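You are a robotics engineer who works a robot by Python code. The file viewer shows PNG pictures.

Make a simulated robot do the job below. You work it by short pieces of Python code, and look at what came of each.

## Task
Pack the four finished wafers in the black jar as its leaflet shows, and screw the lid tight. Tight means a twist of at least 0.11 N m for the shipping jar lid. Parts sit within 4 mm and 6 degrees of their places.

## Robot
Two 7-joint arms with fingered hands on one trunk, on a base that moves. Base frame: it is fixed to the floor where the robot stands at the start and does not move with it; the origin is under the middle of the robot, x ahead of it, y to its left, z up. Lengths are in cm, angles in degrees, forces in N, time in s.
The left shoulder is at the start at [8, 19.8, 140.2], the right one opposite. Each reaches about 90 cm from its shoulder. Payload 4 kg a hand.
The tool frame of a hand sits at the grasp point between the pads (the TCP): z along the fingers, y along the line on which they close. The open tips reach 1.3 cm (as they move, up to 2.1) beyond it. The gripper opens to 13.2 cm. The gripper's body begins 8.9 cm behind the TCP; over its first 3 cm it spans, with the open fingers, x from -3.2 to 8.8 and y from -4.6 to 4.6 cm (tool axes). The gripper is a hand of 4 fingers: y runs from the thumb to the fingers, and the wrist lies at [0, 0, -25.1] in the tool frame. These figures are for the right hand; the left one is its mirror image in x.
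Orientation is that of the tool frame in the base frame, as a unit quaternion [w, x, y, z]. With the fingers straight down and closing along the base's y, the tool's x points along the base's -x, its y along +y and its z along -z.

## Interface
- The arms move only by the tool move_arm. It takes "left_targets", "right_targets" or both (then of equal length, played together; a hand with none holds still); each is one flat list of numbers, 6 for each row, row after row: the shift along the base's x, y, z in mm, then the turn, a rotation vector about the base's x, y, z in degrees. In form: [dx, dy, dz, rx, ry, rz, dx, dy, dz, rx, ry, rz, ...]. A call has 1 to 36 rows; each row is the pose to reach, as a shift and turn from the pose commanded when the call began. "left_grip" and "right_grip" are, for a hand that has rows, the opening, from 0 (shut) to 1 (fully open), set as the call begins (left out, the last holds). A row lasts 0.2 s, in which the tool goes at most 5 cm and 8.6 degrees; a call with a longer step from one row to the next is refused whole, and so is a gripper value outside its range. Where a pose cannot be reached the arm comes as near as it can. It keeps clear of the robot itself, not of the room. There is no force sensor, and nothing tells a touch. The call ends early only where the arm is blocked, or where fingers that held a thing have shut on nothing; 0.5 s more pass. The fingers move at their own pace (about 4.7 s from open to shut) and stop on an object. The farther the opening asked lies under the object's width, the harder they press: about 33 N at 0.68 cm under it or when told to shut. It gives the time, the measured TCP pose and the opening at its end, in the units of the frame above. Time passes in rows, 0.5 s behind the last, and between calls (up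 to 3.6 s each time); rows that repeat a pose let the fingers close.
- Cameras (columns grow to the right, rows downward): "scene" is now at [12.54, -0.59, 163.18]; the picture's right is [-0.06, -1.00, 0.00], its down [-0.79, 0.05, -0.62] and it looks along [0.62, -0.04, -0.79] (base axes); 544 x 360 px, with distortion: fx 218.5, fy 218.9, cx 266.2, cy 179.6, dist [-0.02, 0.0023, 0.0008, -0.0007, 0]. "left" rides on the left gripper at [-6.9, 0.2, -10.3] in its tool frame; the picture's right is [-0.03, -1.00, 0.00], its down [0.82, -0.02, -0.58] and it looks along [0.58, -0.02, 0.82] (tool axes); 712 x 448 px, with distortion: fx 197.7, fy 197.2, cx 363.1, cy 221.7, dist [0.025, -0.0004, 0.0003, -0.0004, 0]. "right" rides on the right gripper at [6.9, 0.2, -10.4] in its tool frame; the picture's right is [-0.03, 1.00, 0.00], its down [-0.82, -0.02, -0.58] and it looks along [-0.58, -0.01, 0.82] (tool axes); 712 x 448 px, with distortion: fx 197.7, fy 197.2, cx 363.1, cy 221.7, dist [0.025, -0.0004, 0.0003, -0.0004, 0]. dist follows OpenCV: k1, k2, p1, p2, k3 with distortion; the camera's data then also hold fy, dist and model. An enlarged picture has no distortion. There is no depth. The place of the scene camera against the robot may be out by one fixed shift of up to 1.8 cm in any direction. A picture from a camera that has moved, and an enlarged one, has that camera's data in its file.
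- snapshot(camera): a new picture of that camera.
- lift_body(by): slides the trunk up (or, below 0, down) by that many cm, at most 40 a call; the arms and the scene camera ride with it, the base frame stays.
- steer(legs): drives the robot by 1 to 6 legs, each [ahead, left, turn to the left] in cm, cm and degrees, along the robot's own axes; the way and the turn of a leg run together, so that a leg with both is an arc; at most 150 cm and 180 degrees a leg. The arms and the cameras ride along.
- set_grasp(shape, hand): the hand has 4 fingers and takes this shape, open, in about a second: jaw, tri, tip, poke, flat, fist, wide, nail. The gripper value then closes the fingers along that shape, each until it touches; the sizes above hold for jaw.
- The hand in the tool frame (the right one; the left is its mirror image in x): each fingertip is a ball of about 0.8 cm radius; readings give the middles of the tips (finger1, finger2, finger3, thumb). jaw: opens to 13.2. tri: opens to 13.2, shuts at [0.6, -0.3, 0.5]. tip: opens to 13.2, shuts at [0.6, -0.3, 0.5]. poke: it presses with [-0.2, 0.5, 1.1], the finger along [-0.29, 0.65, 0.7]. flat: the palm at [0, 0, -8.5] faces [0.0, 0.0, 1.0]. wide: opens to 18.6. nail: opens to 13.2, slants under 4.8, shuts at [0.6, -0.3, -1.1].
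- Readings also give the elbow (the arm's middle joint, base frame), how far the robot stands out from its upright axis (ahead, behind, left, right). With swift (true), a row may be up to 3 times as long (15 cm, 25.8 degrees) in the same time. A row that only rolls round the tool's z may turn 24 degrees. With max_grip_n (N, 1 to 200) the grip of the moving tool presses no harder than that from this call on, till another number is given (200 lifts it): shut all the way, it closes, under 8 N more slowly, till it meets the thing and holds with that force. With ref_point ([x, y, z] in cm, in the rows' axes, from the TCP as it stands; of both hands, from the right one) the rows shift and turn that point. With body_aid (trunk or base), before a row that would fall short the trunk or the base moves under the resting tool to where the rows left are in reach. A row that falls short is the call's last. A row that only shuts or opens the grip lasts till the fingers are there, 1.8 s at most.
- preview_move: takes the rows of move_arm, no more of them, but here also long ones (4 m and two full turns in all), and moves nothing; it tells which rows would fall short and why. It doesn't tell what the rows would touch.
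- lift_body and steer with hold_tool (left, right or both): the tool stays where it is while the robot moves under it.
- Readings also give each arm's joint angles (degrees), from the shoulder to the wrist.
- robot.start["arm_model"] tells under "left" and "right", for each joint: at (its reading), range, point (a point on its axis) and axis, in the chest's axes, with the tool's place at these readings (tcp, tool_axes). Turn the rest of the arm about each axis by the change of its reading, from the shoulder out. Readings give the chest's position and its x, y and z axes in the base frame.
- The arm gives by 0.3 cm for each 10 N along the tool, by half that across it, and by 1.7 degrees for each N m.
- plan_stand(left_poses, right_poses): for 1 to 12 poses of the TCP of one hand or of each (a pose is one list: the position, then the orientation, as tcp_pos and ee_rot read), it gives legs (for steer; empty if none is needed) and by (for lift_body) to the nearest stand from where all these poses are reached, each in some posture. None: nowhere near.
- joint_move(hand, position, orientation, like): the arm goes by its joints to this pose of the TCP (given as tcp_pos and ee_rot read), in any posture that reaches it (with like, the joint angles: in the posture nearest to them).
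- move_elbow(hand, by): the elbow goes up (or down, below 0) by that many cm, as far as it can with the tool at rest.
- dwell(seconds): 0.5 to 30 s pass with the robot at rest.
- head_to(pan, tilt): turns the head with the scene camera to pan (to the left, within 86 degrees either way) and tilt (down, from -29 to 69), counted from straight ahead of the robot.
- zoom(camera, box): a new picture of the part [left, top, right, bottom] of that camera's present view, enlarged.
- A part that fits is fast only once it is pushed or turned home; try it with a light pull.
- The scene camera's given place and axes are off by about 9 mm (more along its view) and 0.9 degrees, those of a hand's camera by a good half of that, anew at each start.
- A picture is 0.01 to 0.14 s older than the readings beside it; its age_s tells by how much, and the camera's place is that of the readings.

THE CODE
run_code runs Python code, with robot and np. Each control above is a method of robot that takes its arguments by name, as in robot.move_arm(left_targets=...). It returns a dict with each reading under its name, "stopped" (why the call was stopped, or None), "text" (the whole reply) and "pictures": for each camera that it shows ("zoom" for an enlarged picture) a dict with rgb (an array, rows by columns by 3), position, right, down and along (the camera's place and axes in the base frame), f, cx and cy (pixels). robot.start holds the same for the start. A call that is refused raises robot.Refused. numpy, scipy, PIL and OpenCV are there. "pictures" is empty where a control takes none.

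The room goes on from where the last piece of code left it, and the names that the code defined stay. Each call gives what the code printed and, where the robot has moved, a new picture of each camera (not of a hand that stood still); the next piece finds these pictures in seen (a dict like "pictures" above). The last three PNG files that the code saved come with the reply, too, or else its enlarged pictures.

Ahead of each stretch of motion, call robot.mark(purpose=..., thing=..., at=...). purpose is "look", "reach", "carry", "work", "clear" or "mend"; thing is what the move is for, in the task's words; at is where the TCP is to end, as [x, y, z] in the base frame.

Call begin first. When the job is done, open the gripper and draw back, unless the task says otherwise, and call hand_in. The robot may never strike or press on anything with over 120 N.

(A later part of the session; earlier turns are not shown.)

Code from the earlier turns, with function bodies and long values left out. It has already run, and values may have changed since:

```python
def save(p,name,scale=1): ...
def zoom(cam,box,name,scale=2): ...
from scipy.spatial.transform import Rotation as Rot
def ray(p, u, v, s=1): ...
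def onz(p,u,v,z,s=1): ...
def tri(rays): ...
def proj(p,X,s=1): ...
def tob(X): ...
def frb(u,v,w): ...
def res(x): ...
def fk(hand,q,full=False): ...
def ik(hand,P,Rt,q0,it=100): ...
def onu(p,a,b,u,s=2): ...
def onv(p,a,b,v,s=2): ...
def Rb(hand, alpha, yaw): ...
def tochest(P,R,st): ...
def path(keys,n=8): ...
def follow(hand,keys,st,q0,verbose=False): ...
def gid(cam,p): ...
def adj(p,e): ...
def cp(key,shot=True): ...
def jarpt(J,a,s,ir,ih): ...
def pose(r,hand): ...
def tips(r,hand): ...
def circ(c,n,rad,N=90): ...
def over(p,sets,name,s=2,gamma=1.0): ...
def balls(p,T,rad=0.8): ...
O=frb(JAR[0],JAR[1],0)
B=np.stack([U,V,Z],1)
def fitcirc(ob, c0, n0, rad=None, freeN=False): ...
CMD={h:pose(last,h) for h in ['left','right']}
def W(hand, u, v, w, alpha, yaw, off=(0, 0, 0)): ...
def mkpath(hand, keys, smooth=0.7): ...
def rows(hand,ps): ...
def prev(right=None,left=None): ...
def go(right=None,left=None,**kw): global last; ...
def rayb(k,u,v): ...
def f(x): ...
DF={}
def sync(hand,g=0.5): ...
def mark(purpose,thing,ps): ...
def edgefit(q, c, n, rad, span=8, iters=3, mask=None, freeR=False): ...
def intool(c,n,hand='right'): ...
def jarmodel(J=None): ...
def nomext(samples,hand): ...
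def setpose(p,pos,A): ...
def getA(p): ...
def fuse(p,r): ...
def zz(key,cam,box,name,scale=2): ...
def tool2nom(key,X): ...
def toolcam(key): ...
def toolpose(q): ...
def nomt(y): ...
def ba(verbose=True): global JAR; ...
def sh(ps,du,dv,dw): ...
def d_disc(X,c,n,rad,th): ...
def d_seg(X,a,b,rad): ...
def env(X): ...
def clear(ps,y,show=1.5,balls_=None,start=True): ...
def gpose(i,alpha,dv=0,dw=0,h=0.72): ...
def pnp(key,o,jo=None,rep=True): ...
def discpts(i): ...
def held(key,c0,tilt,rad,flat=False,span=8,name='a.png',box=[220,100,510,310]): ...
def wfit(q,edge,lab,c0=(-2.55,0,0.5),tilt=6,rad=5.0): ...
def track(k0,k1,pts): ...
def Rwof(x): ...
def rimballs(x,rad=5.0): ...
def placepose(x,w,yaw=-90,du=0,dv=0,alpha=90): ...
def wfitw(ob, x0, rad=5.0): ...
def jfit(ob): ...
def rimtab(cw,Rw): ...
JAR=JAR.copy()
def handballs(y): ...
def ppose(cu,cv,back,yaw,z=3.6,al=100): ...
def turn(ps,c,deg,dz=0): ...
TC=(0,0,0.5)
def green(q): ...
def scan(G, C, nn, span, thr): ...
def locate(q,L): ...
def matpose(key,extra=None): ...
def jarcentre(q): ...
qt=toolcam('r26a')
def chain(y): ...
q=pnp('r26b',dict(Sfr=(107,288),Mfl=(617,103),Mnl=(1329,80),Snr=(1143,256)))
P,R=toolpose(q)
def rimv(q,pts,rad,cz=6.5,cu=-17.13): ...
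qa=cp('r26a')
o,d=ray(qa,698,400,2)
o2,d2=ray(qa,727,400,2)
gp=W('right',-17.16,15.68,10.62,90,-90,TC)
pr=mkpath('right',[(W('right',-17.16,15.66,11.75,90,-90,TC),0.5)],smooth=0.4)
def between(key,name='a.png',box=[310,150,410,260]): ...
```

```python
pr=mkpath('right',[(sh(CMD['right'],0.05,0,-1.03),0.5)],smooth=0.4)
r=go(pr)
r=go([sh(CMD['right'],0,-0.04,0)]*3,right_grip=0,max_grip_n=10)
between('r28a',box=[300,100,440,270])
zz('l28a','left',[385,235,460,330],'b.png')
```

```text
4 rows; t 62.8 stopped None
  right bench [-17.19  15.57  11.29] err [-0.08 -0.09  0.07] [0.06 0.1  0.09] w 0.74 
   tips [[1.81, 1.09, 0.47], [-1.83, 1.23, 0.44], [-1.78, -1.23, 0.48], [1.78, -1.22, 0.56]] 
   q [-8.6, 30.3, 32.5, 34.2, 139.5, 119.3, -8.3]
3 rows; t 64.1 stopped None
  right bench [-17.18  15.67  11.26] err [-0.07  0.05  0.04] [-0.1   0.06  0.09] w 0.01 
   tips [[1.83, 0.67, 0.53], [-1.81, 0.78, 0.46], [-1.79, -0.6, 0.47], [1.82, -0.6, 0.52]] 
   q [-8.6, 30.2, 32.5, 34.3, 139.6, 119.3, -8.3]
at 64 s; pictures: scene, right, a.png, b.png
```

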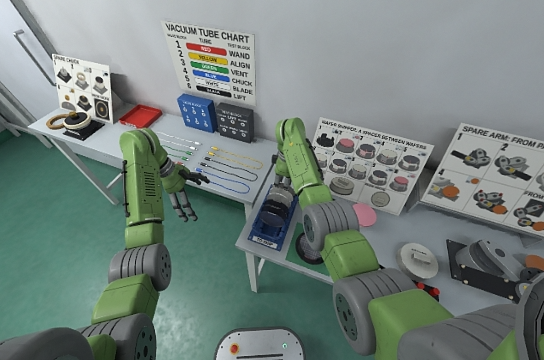

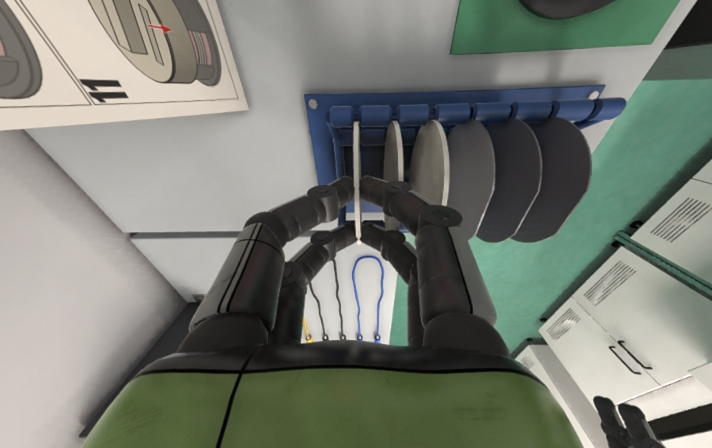

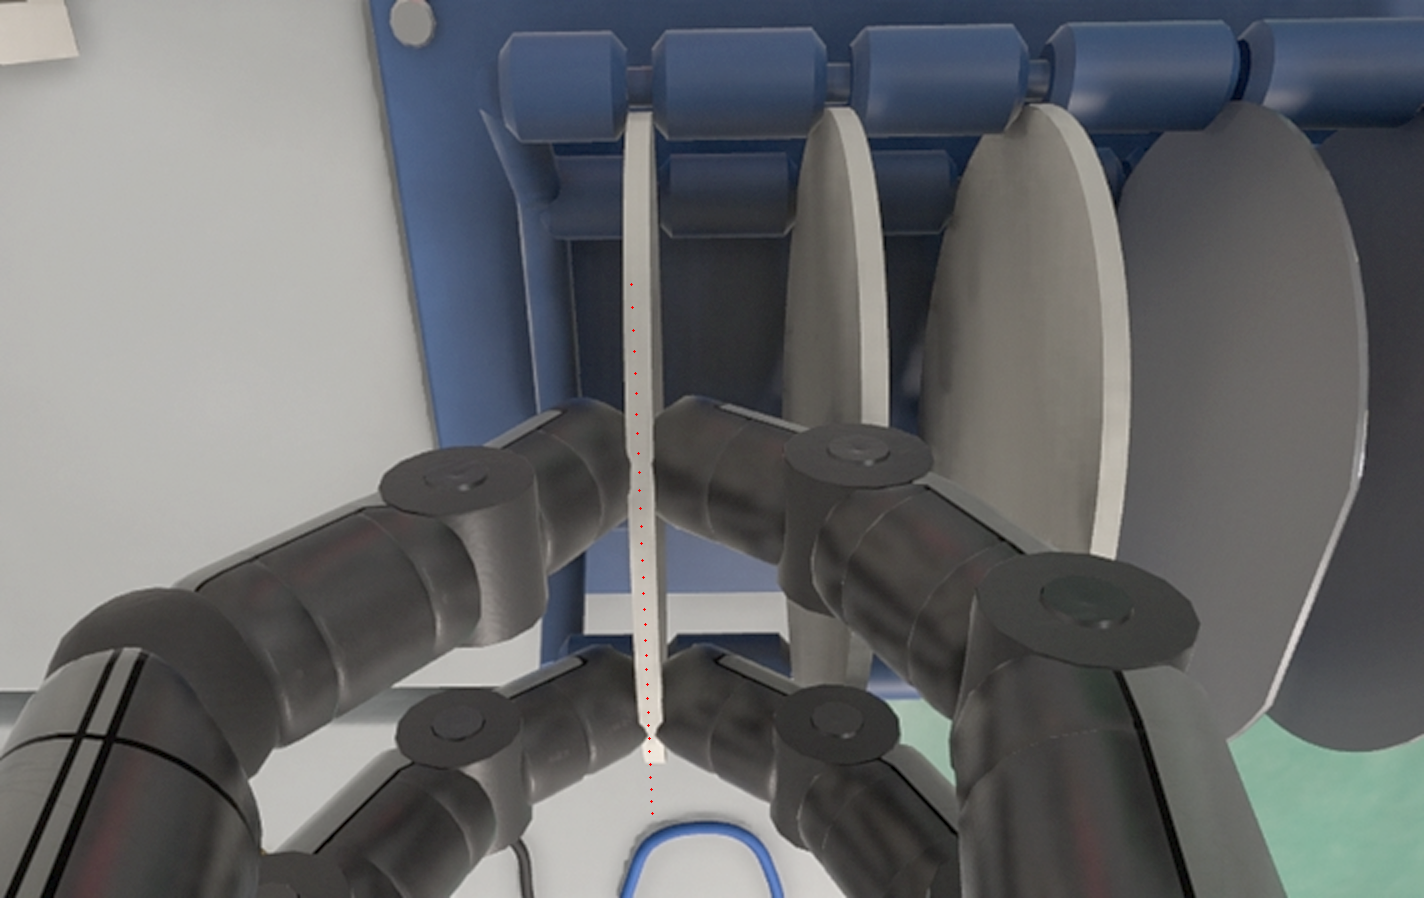

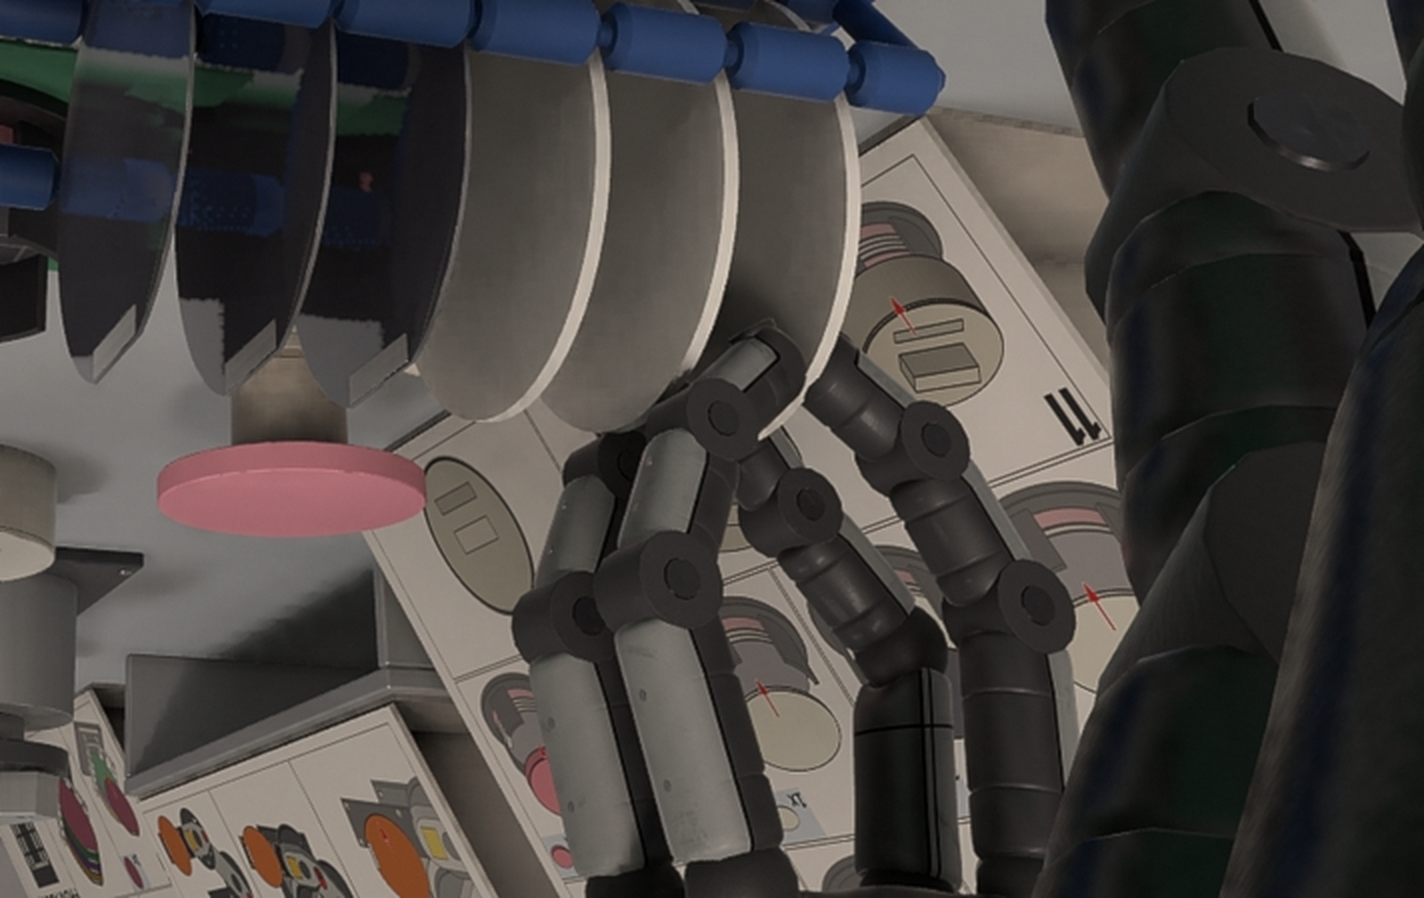

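```python
robot.mark(purpose="carry",thing="spacer",at=[round(float(x),1) for x in frb(JAR[0],JAR[1]-3.6,6.6)])
pr=mkpath('right',[(sh(CMD['right'],0,0,2.2),0.8)],smooth=0.5)
r=go(pr)
between('r29a',box=[300,100,440,270])
zz('l29a','left',[385,215,460,330],'b.png')
```

```text
5 rows; t 65.4 stopped None
  right bench [-17.35  15.75  13.39] err [-0.24  0.13 -0.03] [0.06 0.1  0.09] w 0.01 
   tips [[1.83, 0.67, 0.53], [-1.81, 0.78, 0.46], [-1.79, -0.6, 0.47], [1.82, -0.6, 0.52]] 
   q [-8.6, 29.8, 35.6, 34.2, 137.3, 123.2, -10.5]
at 65 s; pictures: scene, right, a.png, b.png
```

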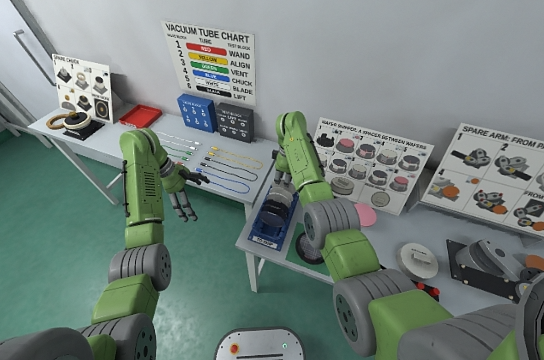

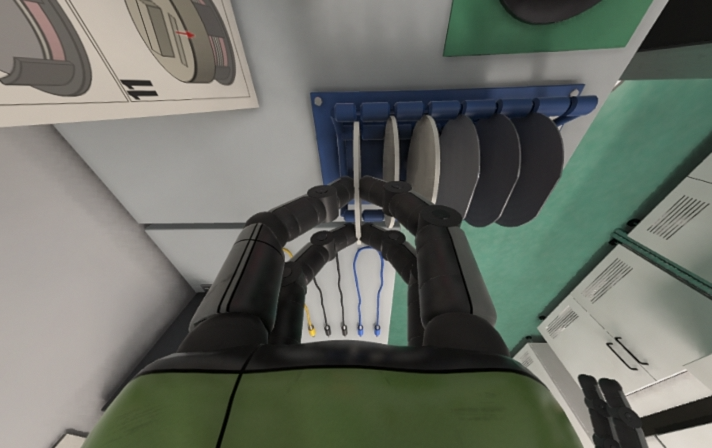

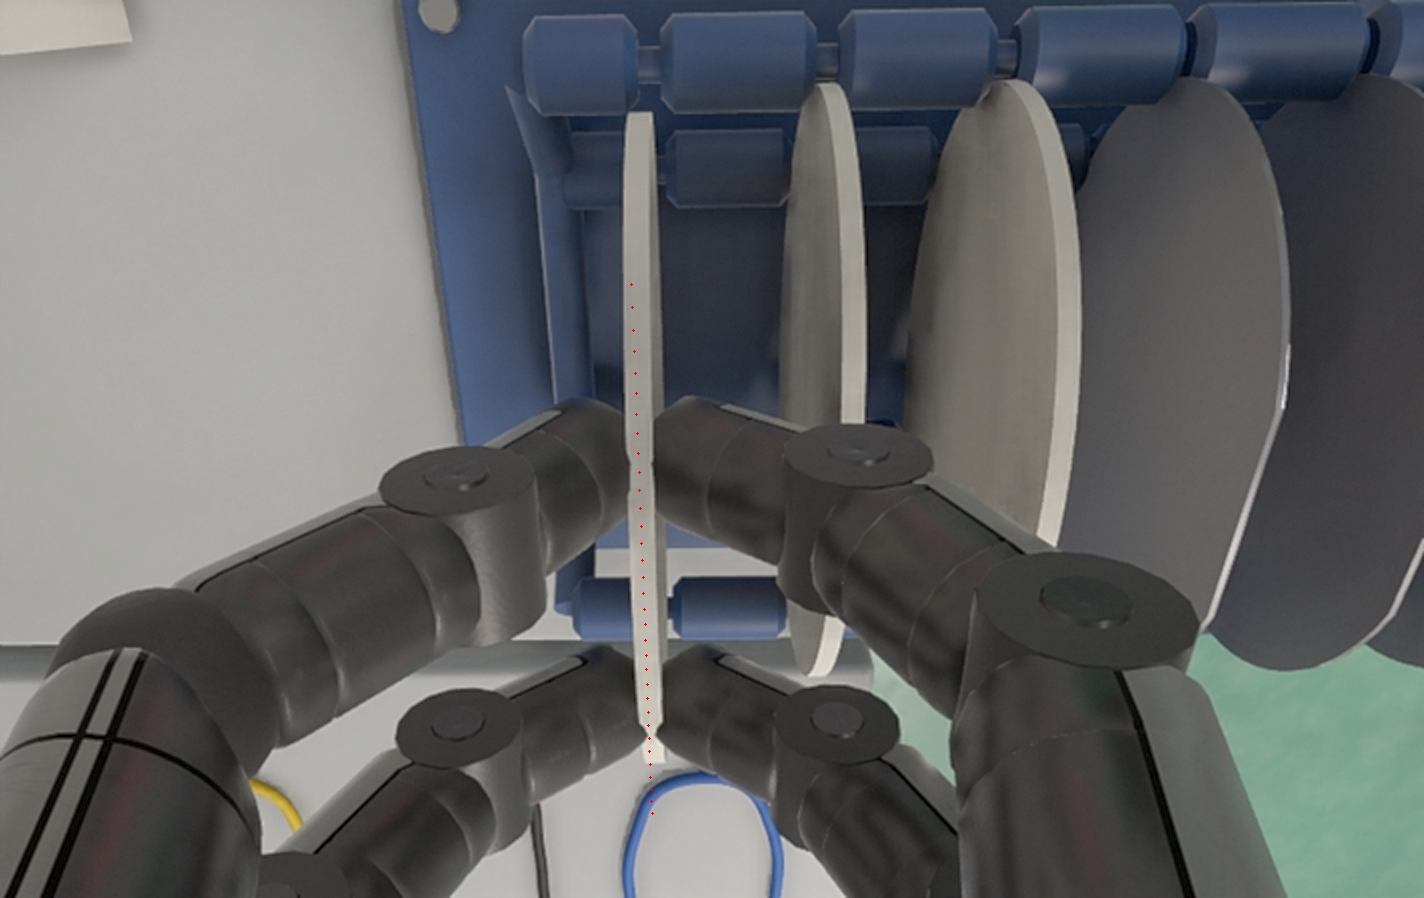

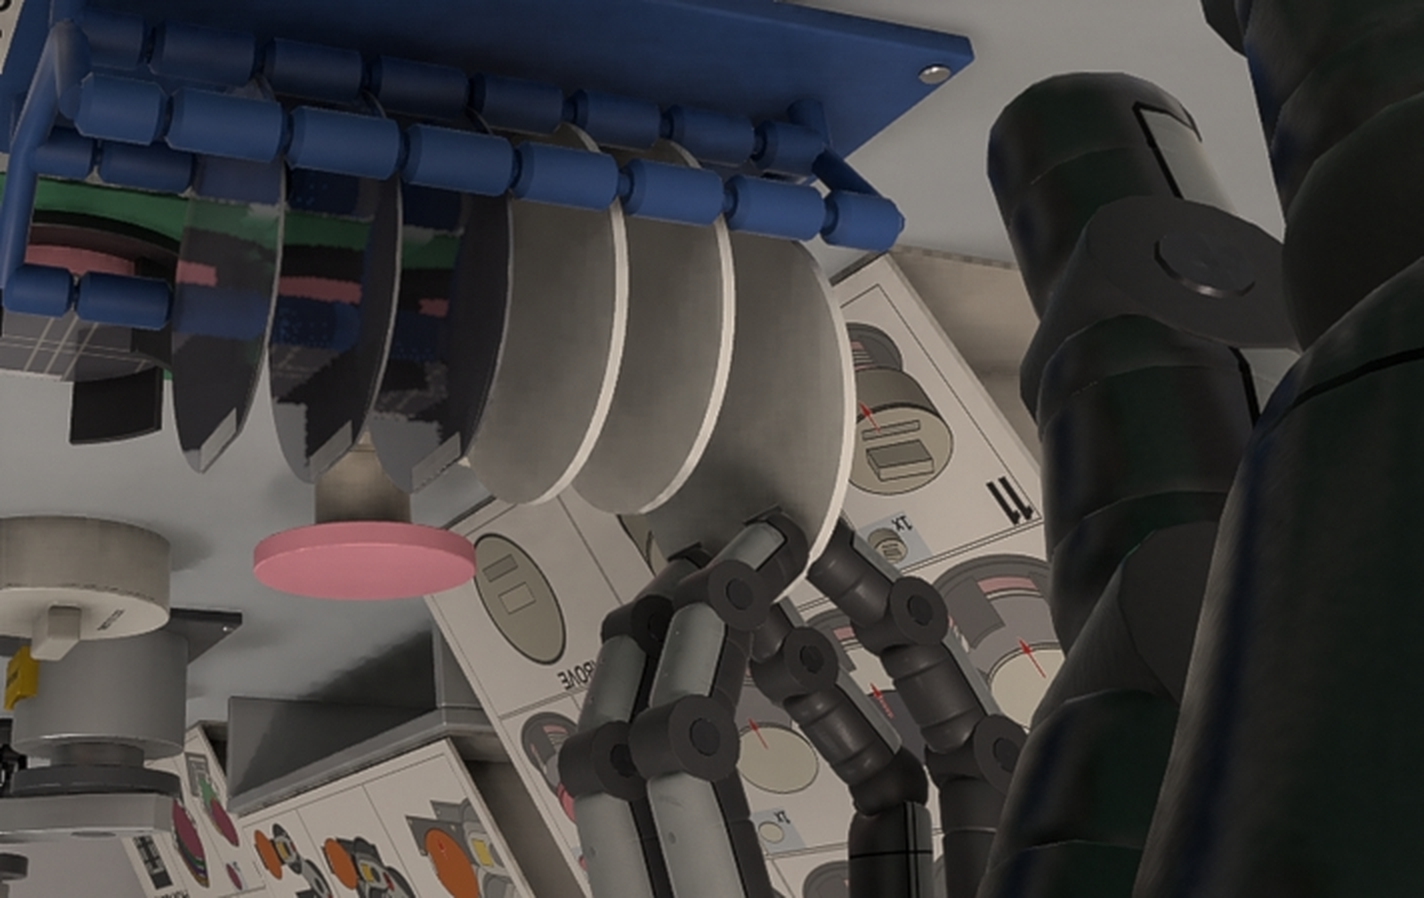

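```python
def inplane(key,a,b,rad):
    qt=toolcam(key); A=[];bb=[];ys=[]
    for w,sg in ((a,1),(b,-1)):
        o,d=ray(qt,*w,2); d2=d[[0,2]]/np.linalg.norm(d[[0,2]]); n=np.array([-d2[1],d2[0]])*sg; A.append(n); bb.append(n@o[[0,2]]+rad)
    c=np.linalg.solve(A,bb)
    for w in (a,b):
        o,d=ray(qt,*w,2); ys.append(o+d*((c-o[[0,2]])@d[[0,2]])/(d[[0,2]]@d[[0,2]]))
    print('centre in tool x,z',c,'tangent points',np.array(ys).ravel()); return np.array([c[0],0,c[1]])
DC=inplane('r29a',(641,112),(654,763),4.95)
INRACK=[2,3,4,5,6]
def Rf(t,hd,sx):
    # fingers point along bench heading hd (0: +u, 90: +v), t below level; sx=+1: camera on the right of that heading
    h=np.radians(hd); t=np.radians(t); z=np.array([np.cos(h)*np.cos(t),np.sin(h)*np.cos(t),-np.sin(t)]); x=sx*np.array([np.sin(h),-np.cos(h),0]); return np.stack([x,np.cross(z,x),z],1)
def WF(u,v,w,t,hd,sx,off): R=B@Rf(t,hd,sx); return frb(u,v,w)-R@np.array(off,float),R
def WJ(s,w,t,hd,sx,off,lat=0):
    h=np.radians(hd+JAR[2]); return WF(JAR[0]+s*np.cos(h)-lat*np.sin(h),JAR[1]+s*np.sin(h)+lat*np.cos(h),w,t,hd+JAR[2],sx,off)
def dballs(c,rad,th): return np.c_[circ(c,(0,1,0),rad-th/2,72),np.full(72,th/2)]
FE=DC+[0,0.15,4.95]
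for t in (24,26,28,30):
    ps=WJ(4.9,1.88,t,90,1,FE); print(t,tob(ps[0]+ps[1]@np.array(TC))); clear([ps],0.7,1,start=False); clear([ps],0,1,balls_=dballs(DC,4.95,.3),start=False)
pr=mkpath('right',[(WF(-17.1,15.62,17.3,90,90,1,TC),1.6),(WF(-5,12,17.5,80,90,1,TC),2.8),(WF(-0.5,-1.5,12.5,36,90,1,TC),2.8),(WJ(4.9,5.2,29,90,1,FE),1.8),(WJ(4.9,3.2,29,90,1,FE),1.2)])
clear(pr,0.7,3); clear(pr,0,3,balls_=dballs(DC,4.95,.3)); prev(pr+[WJ(4.9,1.88,28,90,1,FE)]);
```

```text
centre in tool x,z [0.11 4.48] tangent points [ 5.    0.    5.2  -3.58  0.03  1.18]
24 [-0.06 -3.3   5.65]
clearance {'post': (-0.47, 1)}
clearance {'post': (0.12, 1)}
26 [-0.06 -3.17  5.93]
clearance {'post': (-0.27, 1)}
clearance {'post': (0.1, 1)}
28 [-0.05 -3.02  6.2 ]
clearance {'post': (-0.03, 1)}
clearance {'post': (0.07, 1)}
30 [-0.05 -2.87  6.47]
clearance {'post': (0.26, 1)}
clearance {'post': (0.05, 1)}
clearance {'disc6': (1.79, 1), 'post': (1.37, 20)}
clearance {'disc6': (1.12, 7), 'rail': (0.55, 1), 'brace': (1.85, 1), 'post': (0.08, 20), 'base': (2.47, 20)}
21 rows: every row is in reach
right fingertips at the last pose, as now bent (base frame): [[71.2, 0.3, 90.6], [72.7, 3.6, 90.6], [73.3, 3.3, 91.8], [71.8, 0.0, 91.8]]
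at 65 s; pictures: scene
```

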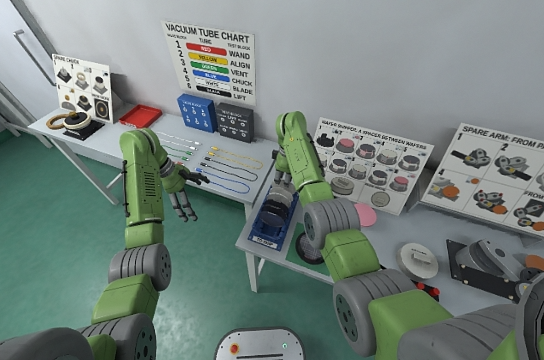

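```python
DC=np.array([0.07,0,4.6]); FE=DC+[0,0.15,4.95]
pr=mkpath('right',[(WF(-17.1,15.62,17.3,90,90,1,TC),1.6),(WF(-5,13,17.5,80,90,1,TC),2.8),(WF(-0.5,-1.5,12.5,38,90,1,TC),2.8),(WJ(4.7,4.3,31,90,1,FE),1.5)])
clear(pr,0.7,3); clear(pr,0,3,balls_=dballs(DC,4.95,.3))
r=go(pr)
zz('r30a','right',[200,60,540,330],'a.png')
zz('l30a','left',[295,225,385,305],'b.png')
zz('s30a','scene',[275,210,345,280],'c.png')
```

```text
clearance {'disc6': (1.79, 1), 'post': (2.89, 19)}
clearance {'disc6': (1.66, 7), 'rail': (0.52, 1), 'brace': (1.83, 1), 'post': (0.65, 19)}
19 rows; t 69.5 stopped None
  right bench [-0.07 -3.55  9.48] err [-0.04 -0.03  0.13] [-0.03 -0.14  0.26] w 0.01 
   tips [[1.83, 0.67, 0.53], [-1.81, 0.78, 0.46], [-1.79, -0.6, 0.47], [1.82, -0.6, 0.52]] 
   q [-39.6, -50.5, 29.3, 108.0, 100.7, 77.8, 56.5]
at 70 s; pictures: scene, right, a.png, b.png, c.png
```

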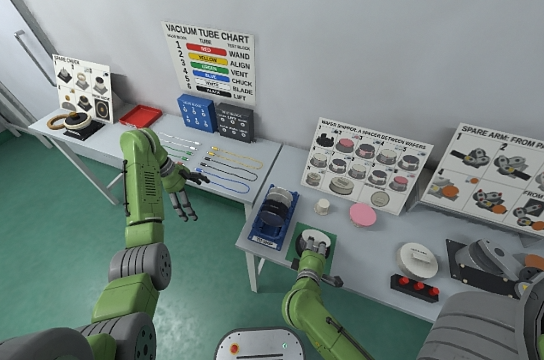

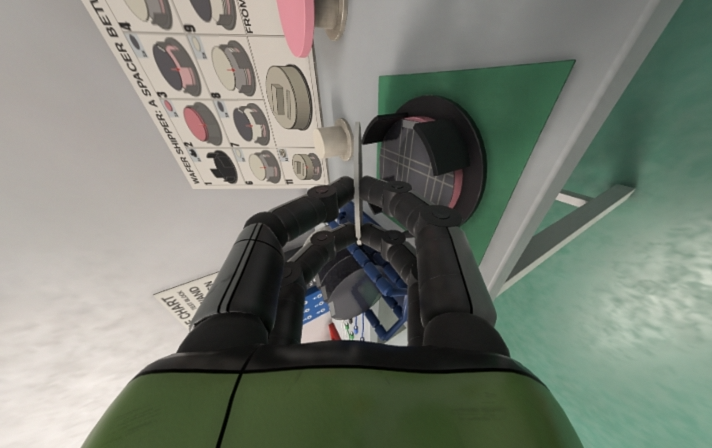

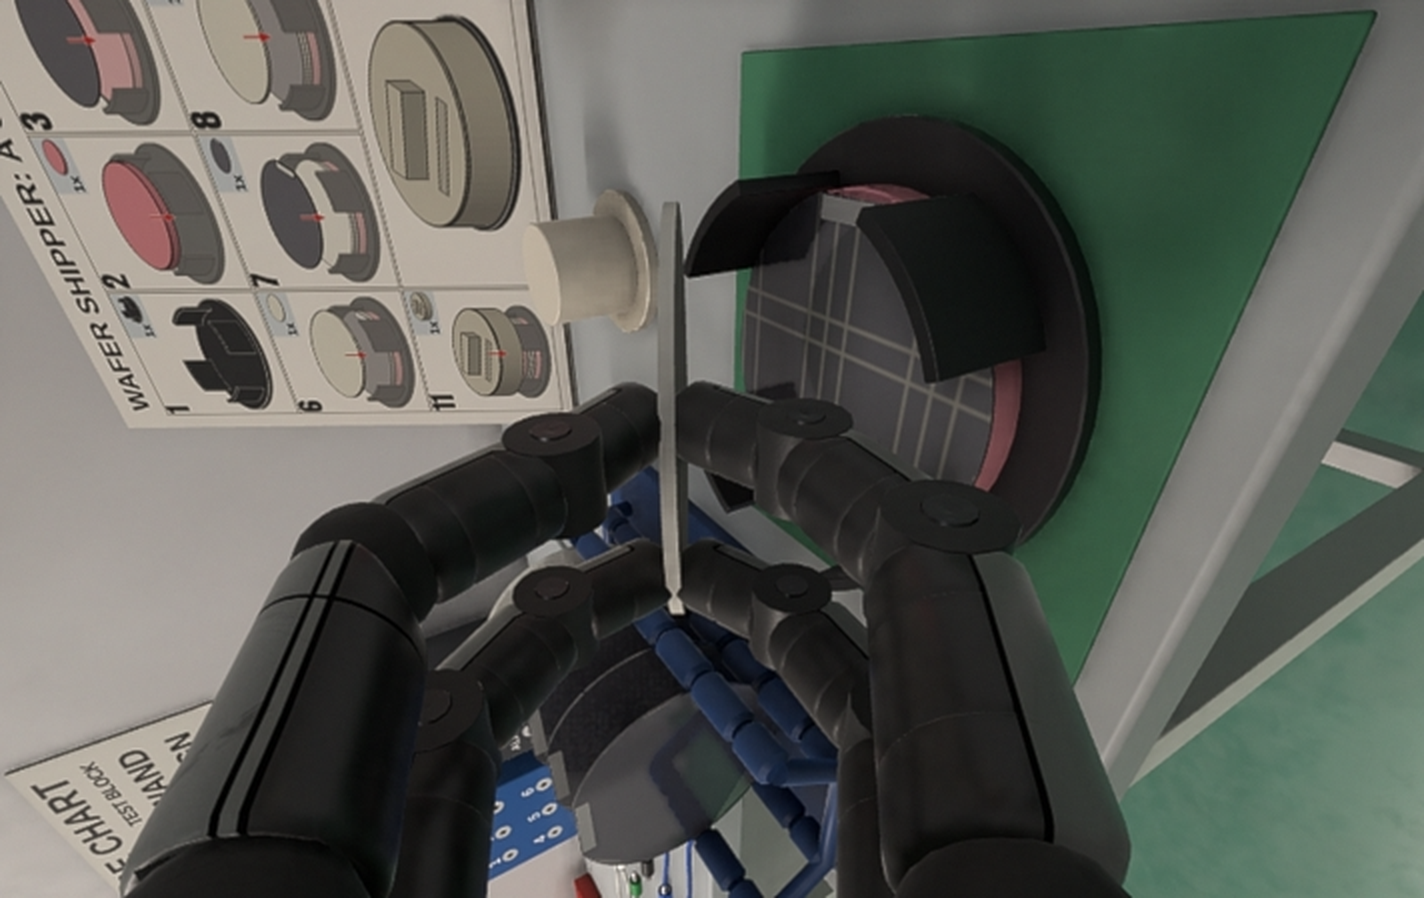

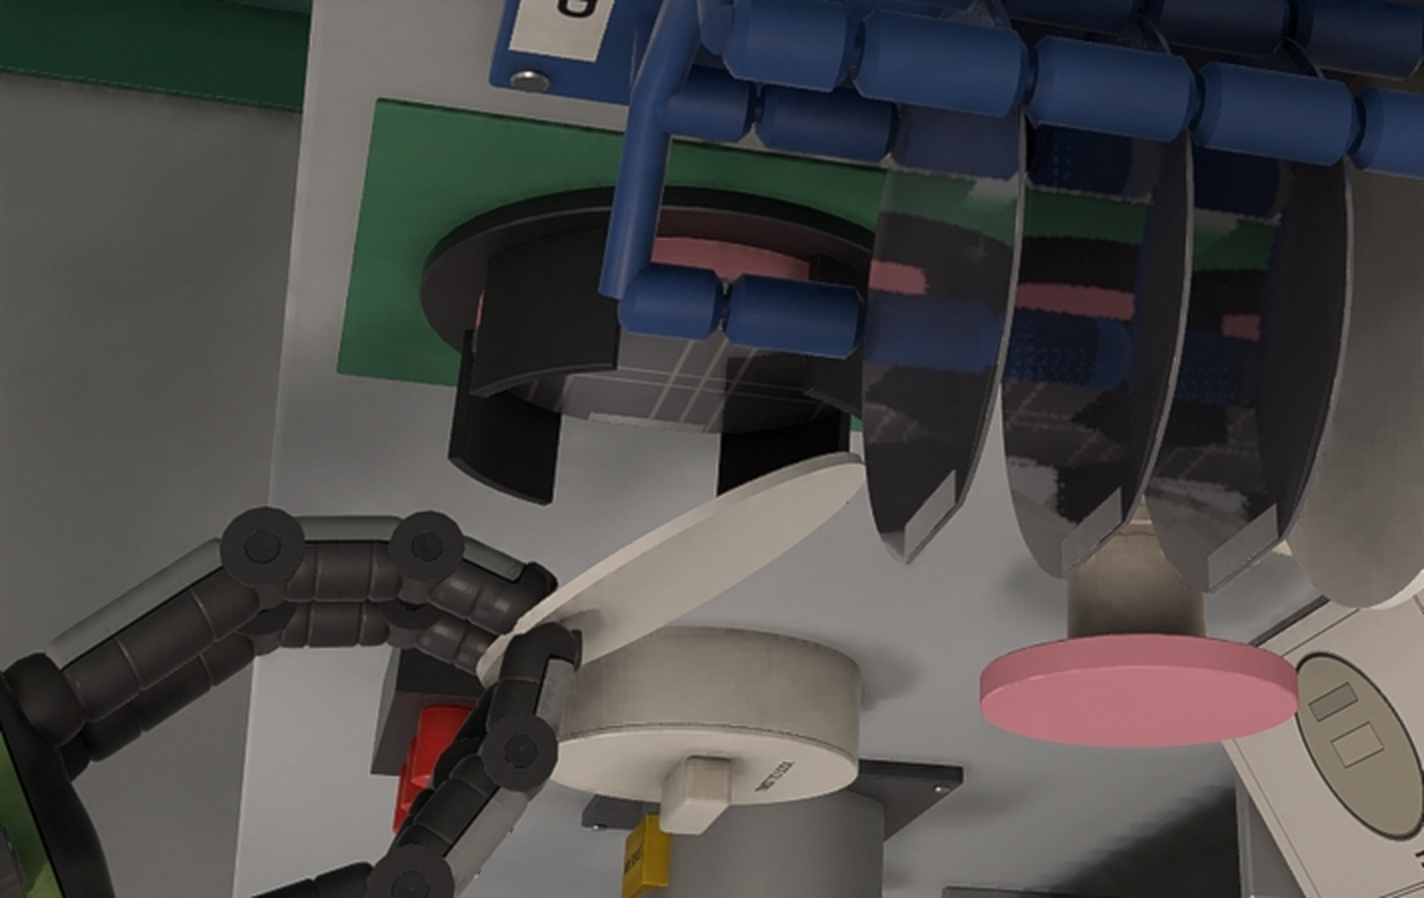

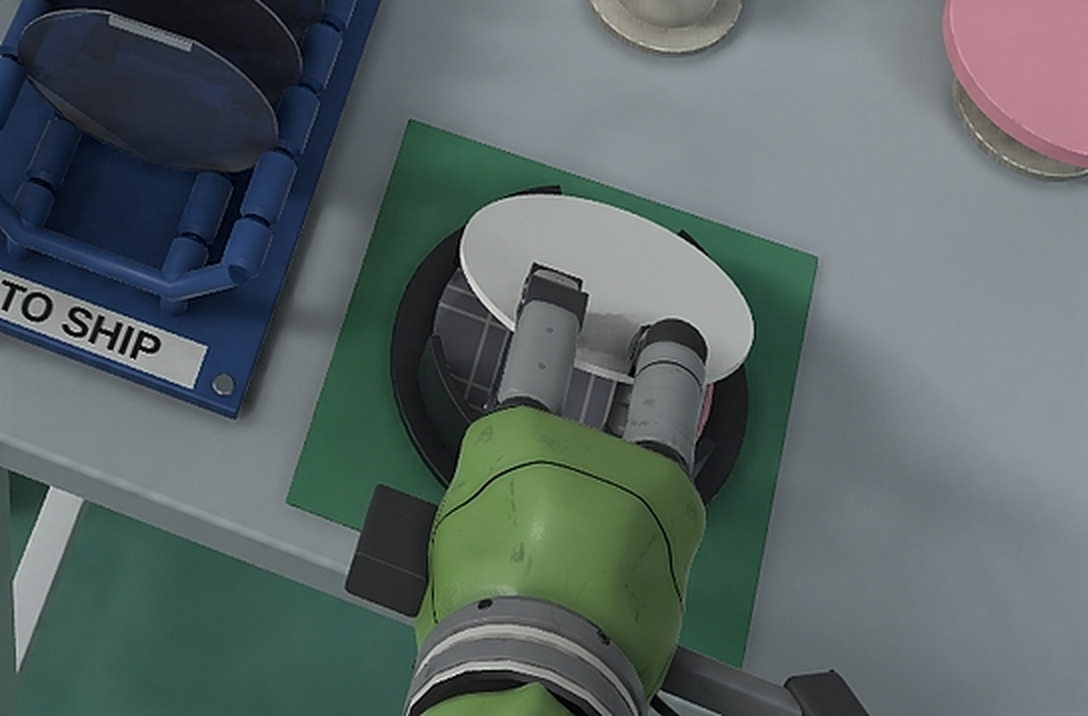

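```python
q=matpose('r30a'); P,R=toolpose(q); print(tob(P),tob(CMD['right'][0]),B.T@Rot.from_matrix(R@CMD['right'][1].T).as_rotvec(degrees=True)); jarcentre(q)
qs=matpose('s30a',dict(Snr=(223,383),Lfr=(208,348),Lnr=(193,389))); jarcentre(qs)
ql=pnp('l30a',dict(Mnl=(376,99),Mnr=(337,373),Lnr=(509,51),Lfr=(598,61),Snr=(530,82),W2l=(955,468),W3l=(1120,488),W4l=(1276,503)))
cs,Rs=wfitw([(qs,[(461,245),(490,204),(560,194),(650,218),(720,266),(754,330),(730,372),(600,371),(490,300)],None),(ql,[(560,605),(650,548),(760,490),(840,462),(863,473),(790,547),(680,616)],None)],[0,0.3,7,-31,0,0],4.95)
print('top face centre in tool',R.T@(frb(*cs)-P),R.T@B@Rs[:,2])
print(fitcirc([(qs,[(461,245),(490,204),(560,194),(650,218),(720,266),(754,330),(730,372),(600,371),(490,300)]),(ql,[(560,605),(650,548),(760,490),(840,462),(863,473),(790,547),(680,616)])],cs,Rs[:,2],None,True))
inplane('r30a',(671,202),(677,613),4.95)
```

```text
mat [4, 26, 30, 8] [ 0.08 -0.08 -0.01  0.02  0.06  0.04]
[-0.04 -3.56  9.41] [-0.02 -3.52  9.35] [-0.14 -0.24  0.26]
jar centre [-0.01 -0.04  6.4 ] 30 0.67
mat [30, 8, 30, 30] [ 0.    0.01 -0.02 -0.    0.04  0.12]
jar centre [ 0.06 -0.11  6.38] 44 0.18
pnp [-0.09  0.1   0.03 -0.04  0.01  0.08] max res 1.7
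disc [  0.09   0.36   7.07 -31.5   -0.45   0.8 ] rms 2.1
top face centre in tool [ 0.1  -0.03  4.57] [-0.01 -1.    0.01]
(array([0.09, 0.34, 7.1 ]), np.float64(5.044342232052591), array([-0.01,  0.53,  0.85]), np.float64(1.5906976604132665))
centre in tool x,z [0.08 4.51] tangent points [ 4.98  0.07  5.24 -3.61  0.05  1.21]
at 70 s; pictures: none, as the robot has not moved
```

```python
JAR[:2]=(0.06,-0.11); CMD['right']=(P,R)
FE=np.array([0.1,0.29,9.58])
fin=WJ(4.82,1.9,31,90,1,FE); print(tob(P+R@FE))
pr=mkpath('right',[(fin,0.7)],smooth=0.5); clear(pr,0.72); clear(pr,0,balls_=dballs(np.array([0.1,0.1,4.58]),5,.3))
mark("carry","spacer",pr)
r=go(pr)
zz('r31a','right',[280,60,560,280],'a.png')
zz('l31a','left',[295,225,375,290],'b.png')
zz('s31a','scene',[280,215,340,275],'c.png')
```

```text
[0.13 4.49 4.2 ]
clearance {'post': (0.64, 6)}
clearance {'post': (0.04, 6), 'base': (1.21, 6)}
6 rows; t 71.0 stopped None
  right bench [-0.12 -3.4   7.06] err [-0.05 -0.05 -0.02] [-0.04  0.33 -0.24] w 0.01 
   tips [[1.83, 0.67, 0.53], [-1.81, 0.78, 0.46], [-1.7, -0.58, 0.32], [1.82, -0.6, 0.52]] 
   q [-39.0, -48.0, 26.9, 104.3, 100.2, 75.0, 61.2]
at 71 s; pictures: scene, right, a.png, b.png, c.png
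```

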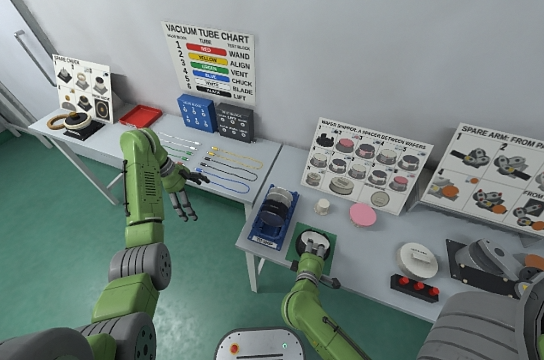

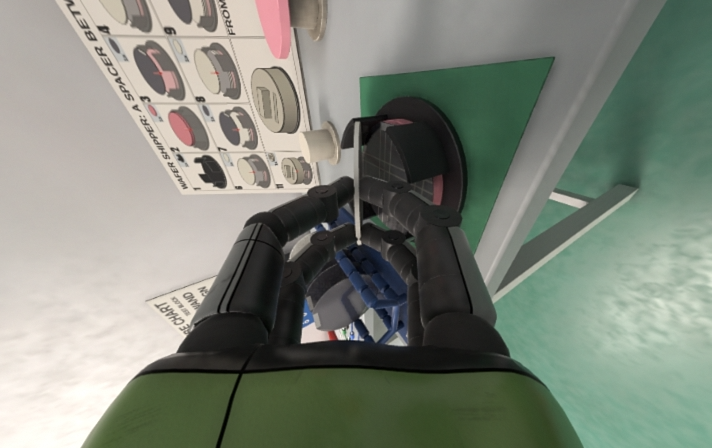

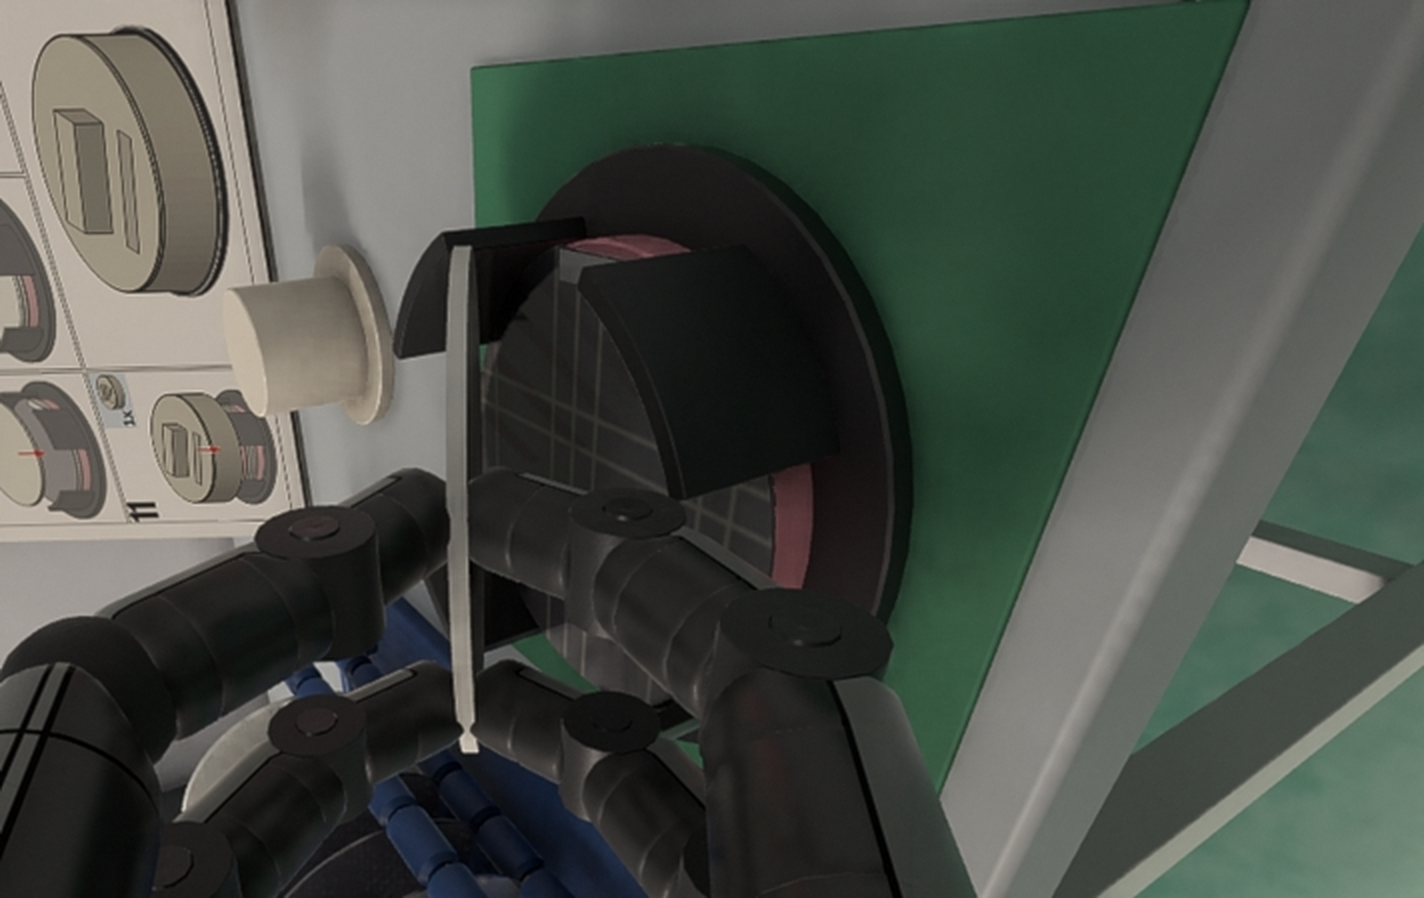

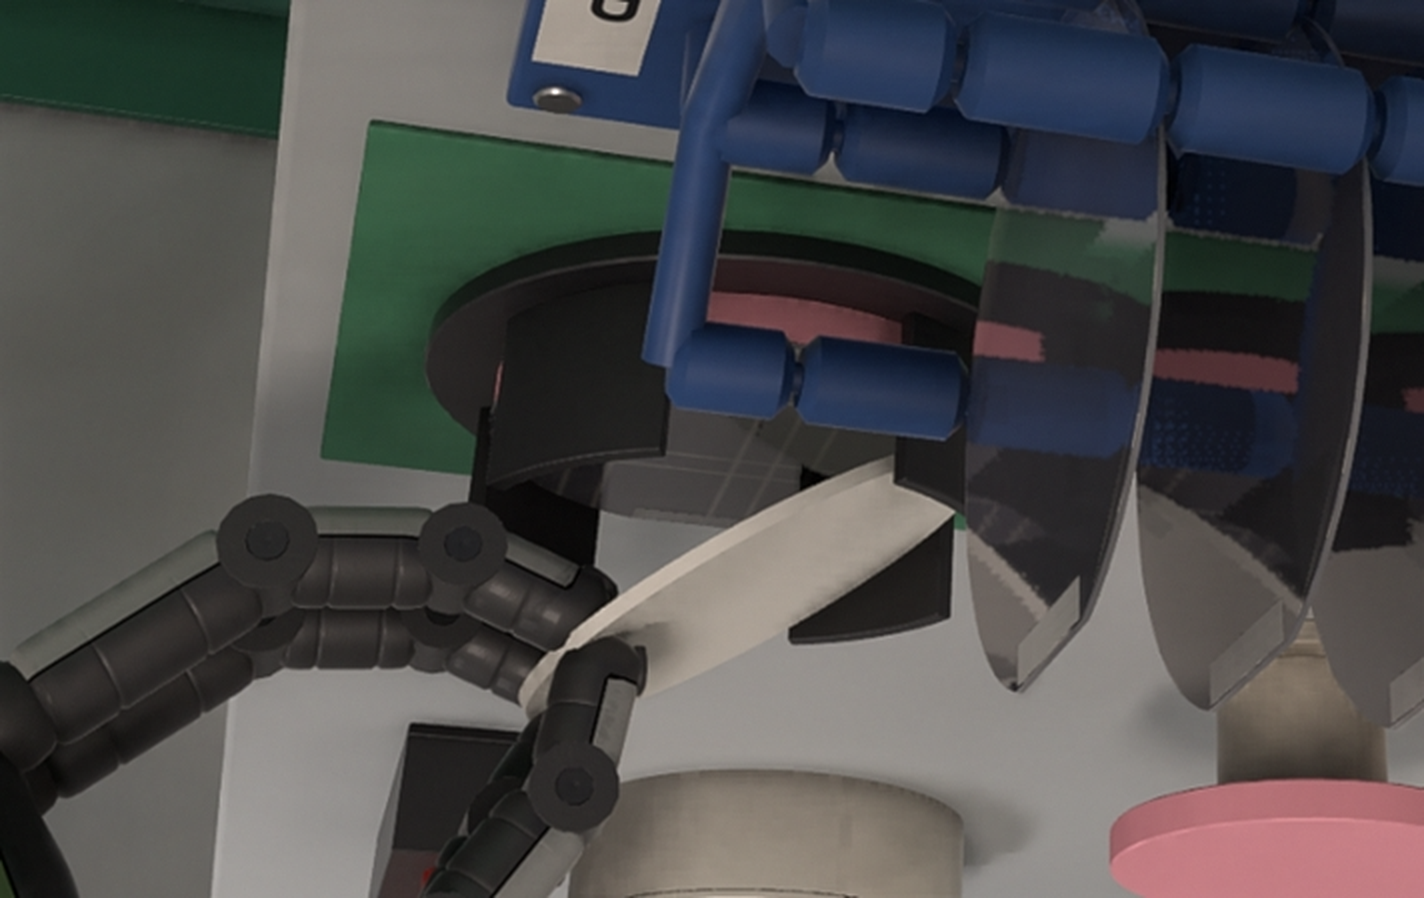

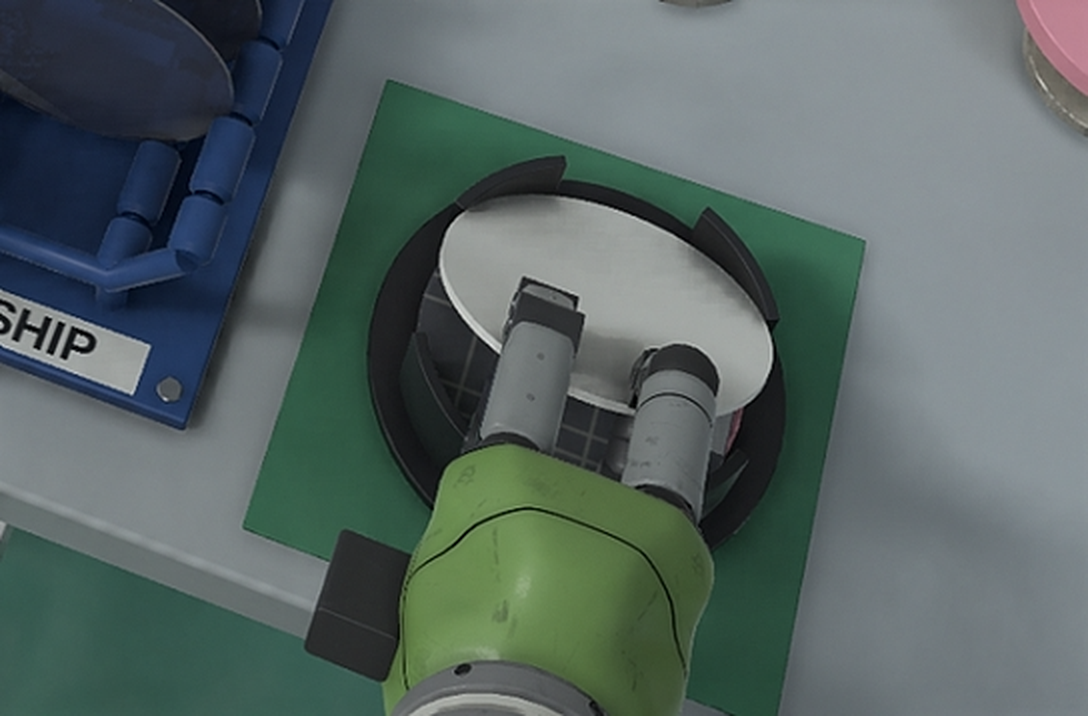

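```python
def release(hd,sx,y0=0.72,ymax=1.8,zmid=5.1,t0=31):
    P0,R0=CMD['right']; h=np.radians(hd+JAR[2]); d=np.array([np.cos(h),np.sin(h)]); l=np.array([-d[1],d[0]])
    b=tob(P0+R0@np.array([0,sx*1.0,0.5])); s0=(b[:2]-JAR[:2])@d; lat=(b[:2]-JAR[:2])@l; z0=b[2]
    ss=[s0]+list(s0+(-4.4-s0)*np.array([.25,.5,.75,1]))+[-4.9,-5.4,-5.8]
    zs=[z0]+list(z0+(zmid-z0)*np.array([.15,.4,.7,1]))+[zmid-0.1,zmid-0.15,zmid-0.15]
    al=[t0+7.8*min(i,5)+(2 if i>5 else 0) for i in range(8)]
    ys=[min(y0+0.28*(i+1),ymax) for i in range(8)]
    ps=[WJ(s,z,a,hd,sx,(0,sx*y,0.5),lat) for s,z,a,y in zip(ss,zs,al,ys)]
    out=[]
    for p_,y in zip(ps,ys):
        H=handballs(min(y+0.25,ymax+0.1)); X=(p_[0]+H[:,:3]@p_[1].T-O)@B; e=env(X); out.append(min((e[k]-H[:,3]).min() for k in e))
    print('start',round(s0,2),round(z0,2),'clear',np.array(out)); return ps
pr=release(90,1); prev(pr);
```

```text
start -3.33 5.97 clear [0.37 0.61 0.61 0.51 0.23 0.14 0.23 0.46]
8 rows: every row is in reach
right fingertips at the last pose, as now bent (base frame): [[69.9, 0.9, 90.3], [71.4, 4.2, 90.3], [72.5, 3.7, 90.8], [71.0, 0.4, 90.7]]
at 71 s; pictures: scene
```

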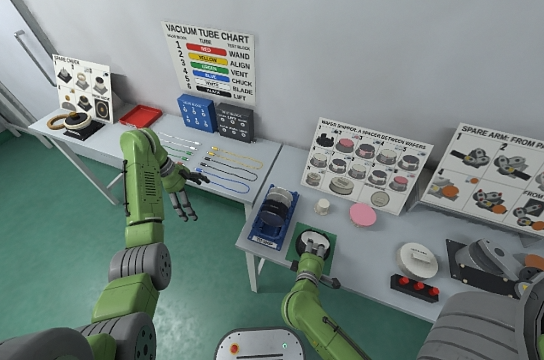

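```python
def release(hd,sx,y0=0.72,ymax=1.8,zmid=5.2,t0=31,t1=68,yb=1.0):
    P0,R0=CMD['right']; h=np.radians(hd+JAR[2]); d=np.array([np.cos(h),np.sin(h)]); l=np.array([-d[1],d[0]])
    b=tob(P0+R0@np.array([0,sx*yb,0.5])); s0=(b[:2]-JAR[:2])@d; lat=(b[:2]-JAR[:2])@l; z0=b[2]
    f=np.array([0.03,0.11,0.23,0.37,0.52,0.67,0.8,0.9,0.97,1,1])
    ss=np.interp(f,[0,0.8],[s0,-4.35])+np.array([0]*7+[0.35,0.8,1.25,1.5]); zs=np.interp(f,[0,0.2,0.8,1],[z0,z0-0.1,zmid,zmid-0.15]); al=t0+(t1-t0)*f
    ys=[min(y0+0.28*(i+1),ymax) for i in range(len(f))]
    ps=[WJ(s,z,a,hd,sx,(0,sx*y,0.5),lat) for s,z,a,y in zip(ss,zs,al,ys)]
    out=[]
    for p_,y in zip(ps,ys):
        H=handballs(min(y+0.25,ymax+0.1)); X=(p_[0]+H[:,:3]@p_[1].T-O)@B; e=env(X); out.append(min((e[k]-H[:,3]).min() for k in e))
    print('start',round(s0,2),round(z0,2),'clear',np.array(out)); return ps
pr=release(90,1)
mark("clear","spacer",pr)
r=go(pr,right_grip=2.0/13.2)
zz('r32a','right',[200,20,540,280],'a.png')
zz('l32a','left',[295,225,375,290],'b.png')
```

```text
start -3.33 5.97 clear [0.4  0.54 0.67 0.74 0.64 0.5  0.34 0.38 0.52 0.68 0.78]
11 rows; t 73.5 stopped None
  right bench [-0.08 -1.4   6.23] err [-0.02  0.08  0.04] [ 0.2  -0.08 -0.16] w 2.06 
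   tips [[1.83, 1.77, 0.53], [-1.78, 1.91, 0.53], [-1.84, -1.83, 0.41], [1.75, -1.79, 0.6]] 
   q [-8.5, -42.4, 47.7, 96.3, 137.3, 99.6, 1.7]
at 74 s; pictures: scene, right, a.png, b.png
```

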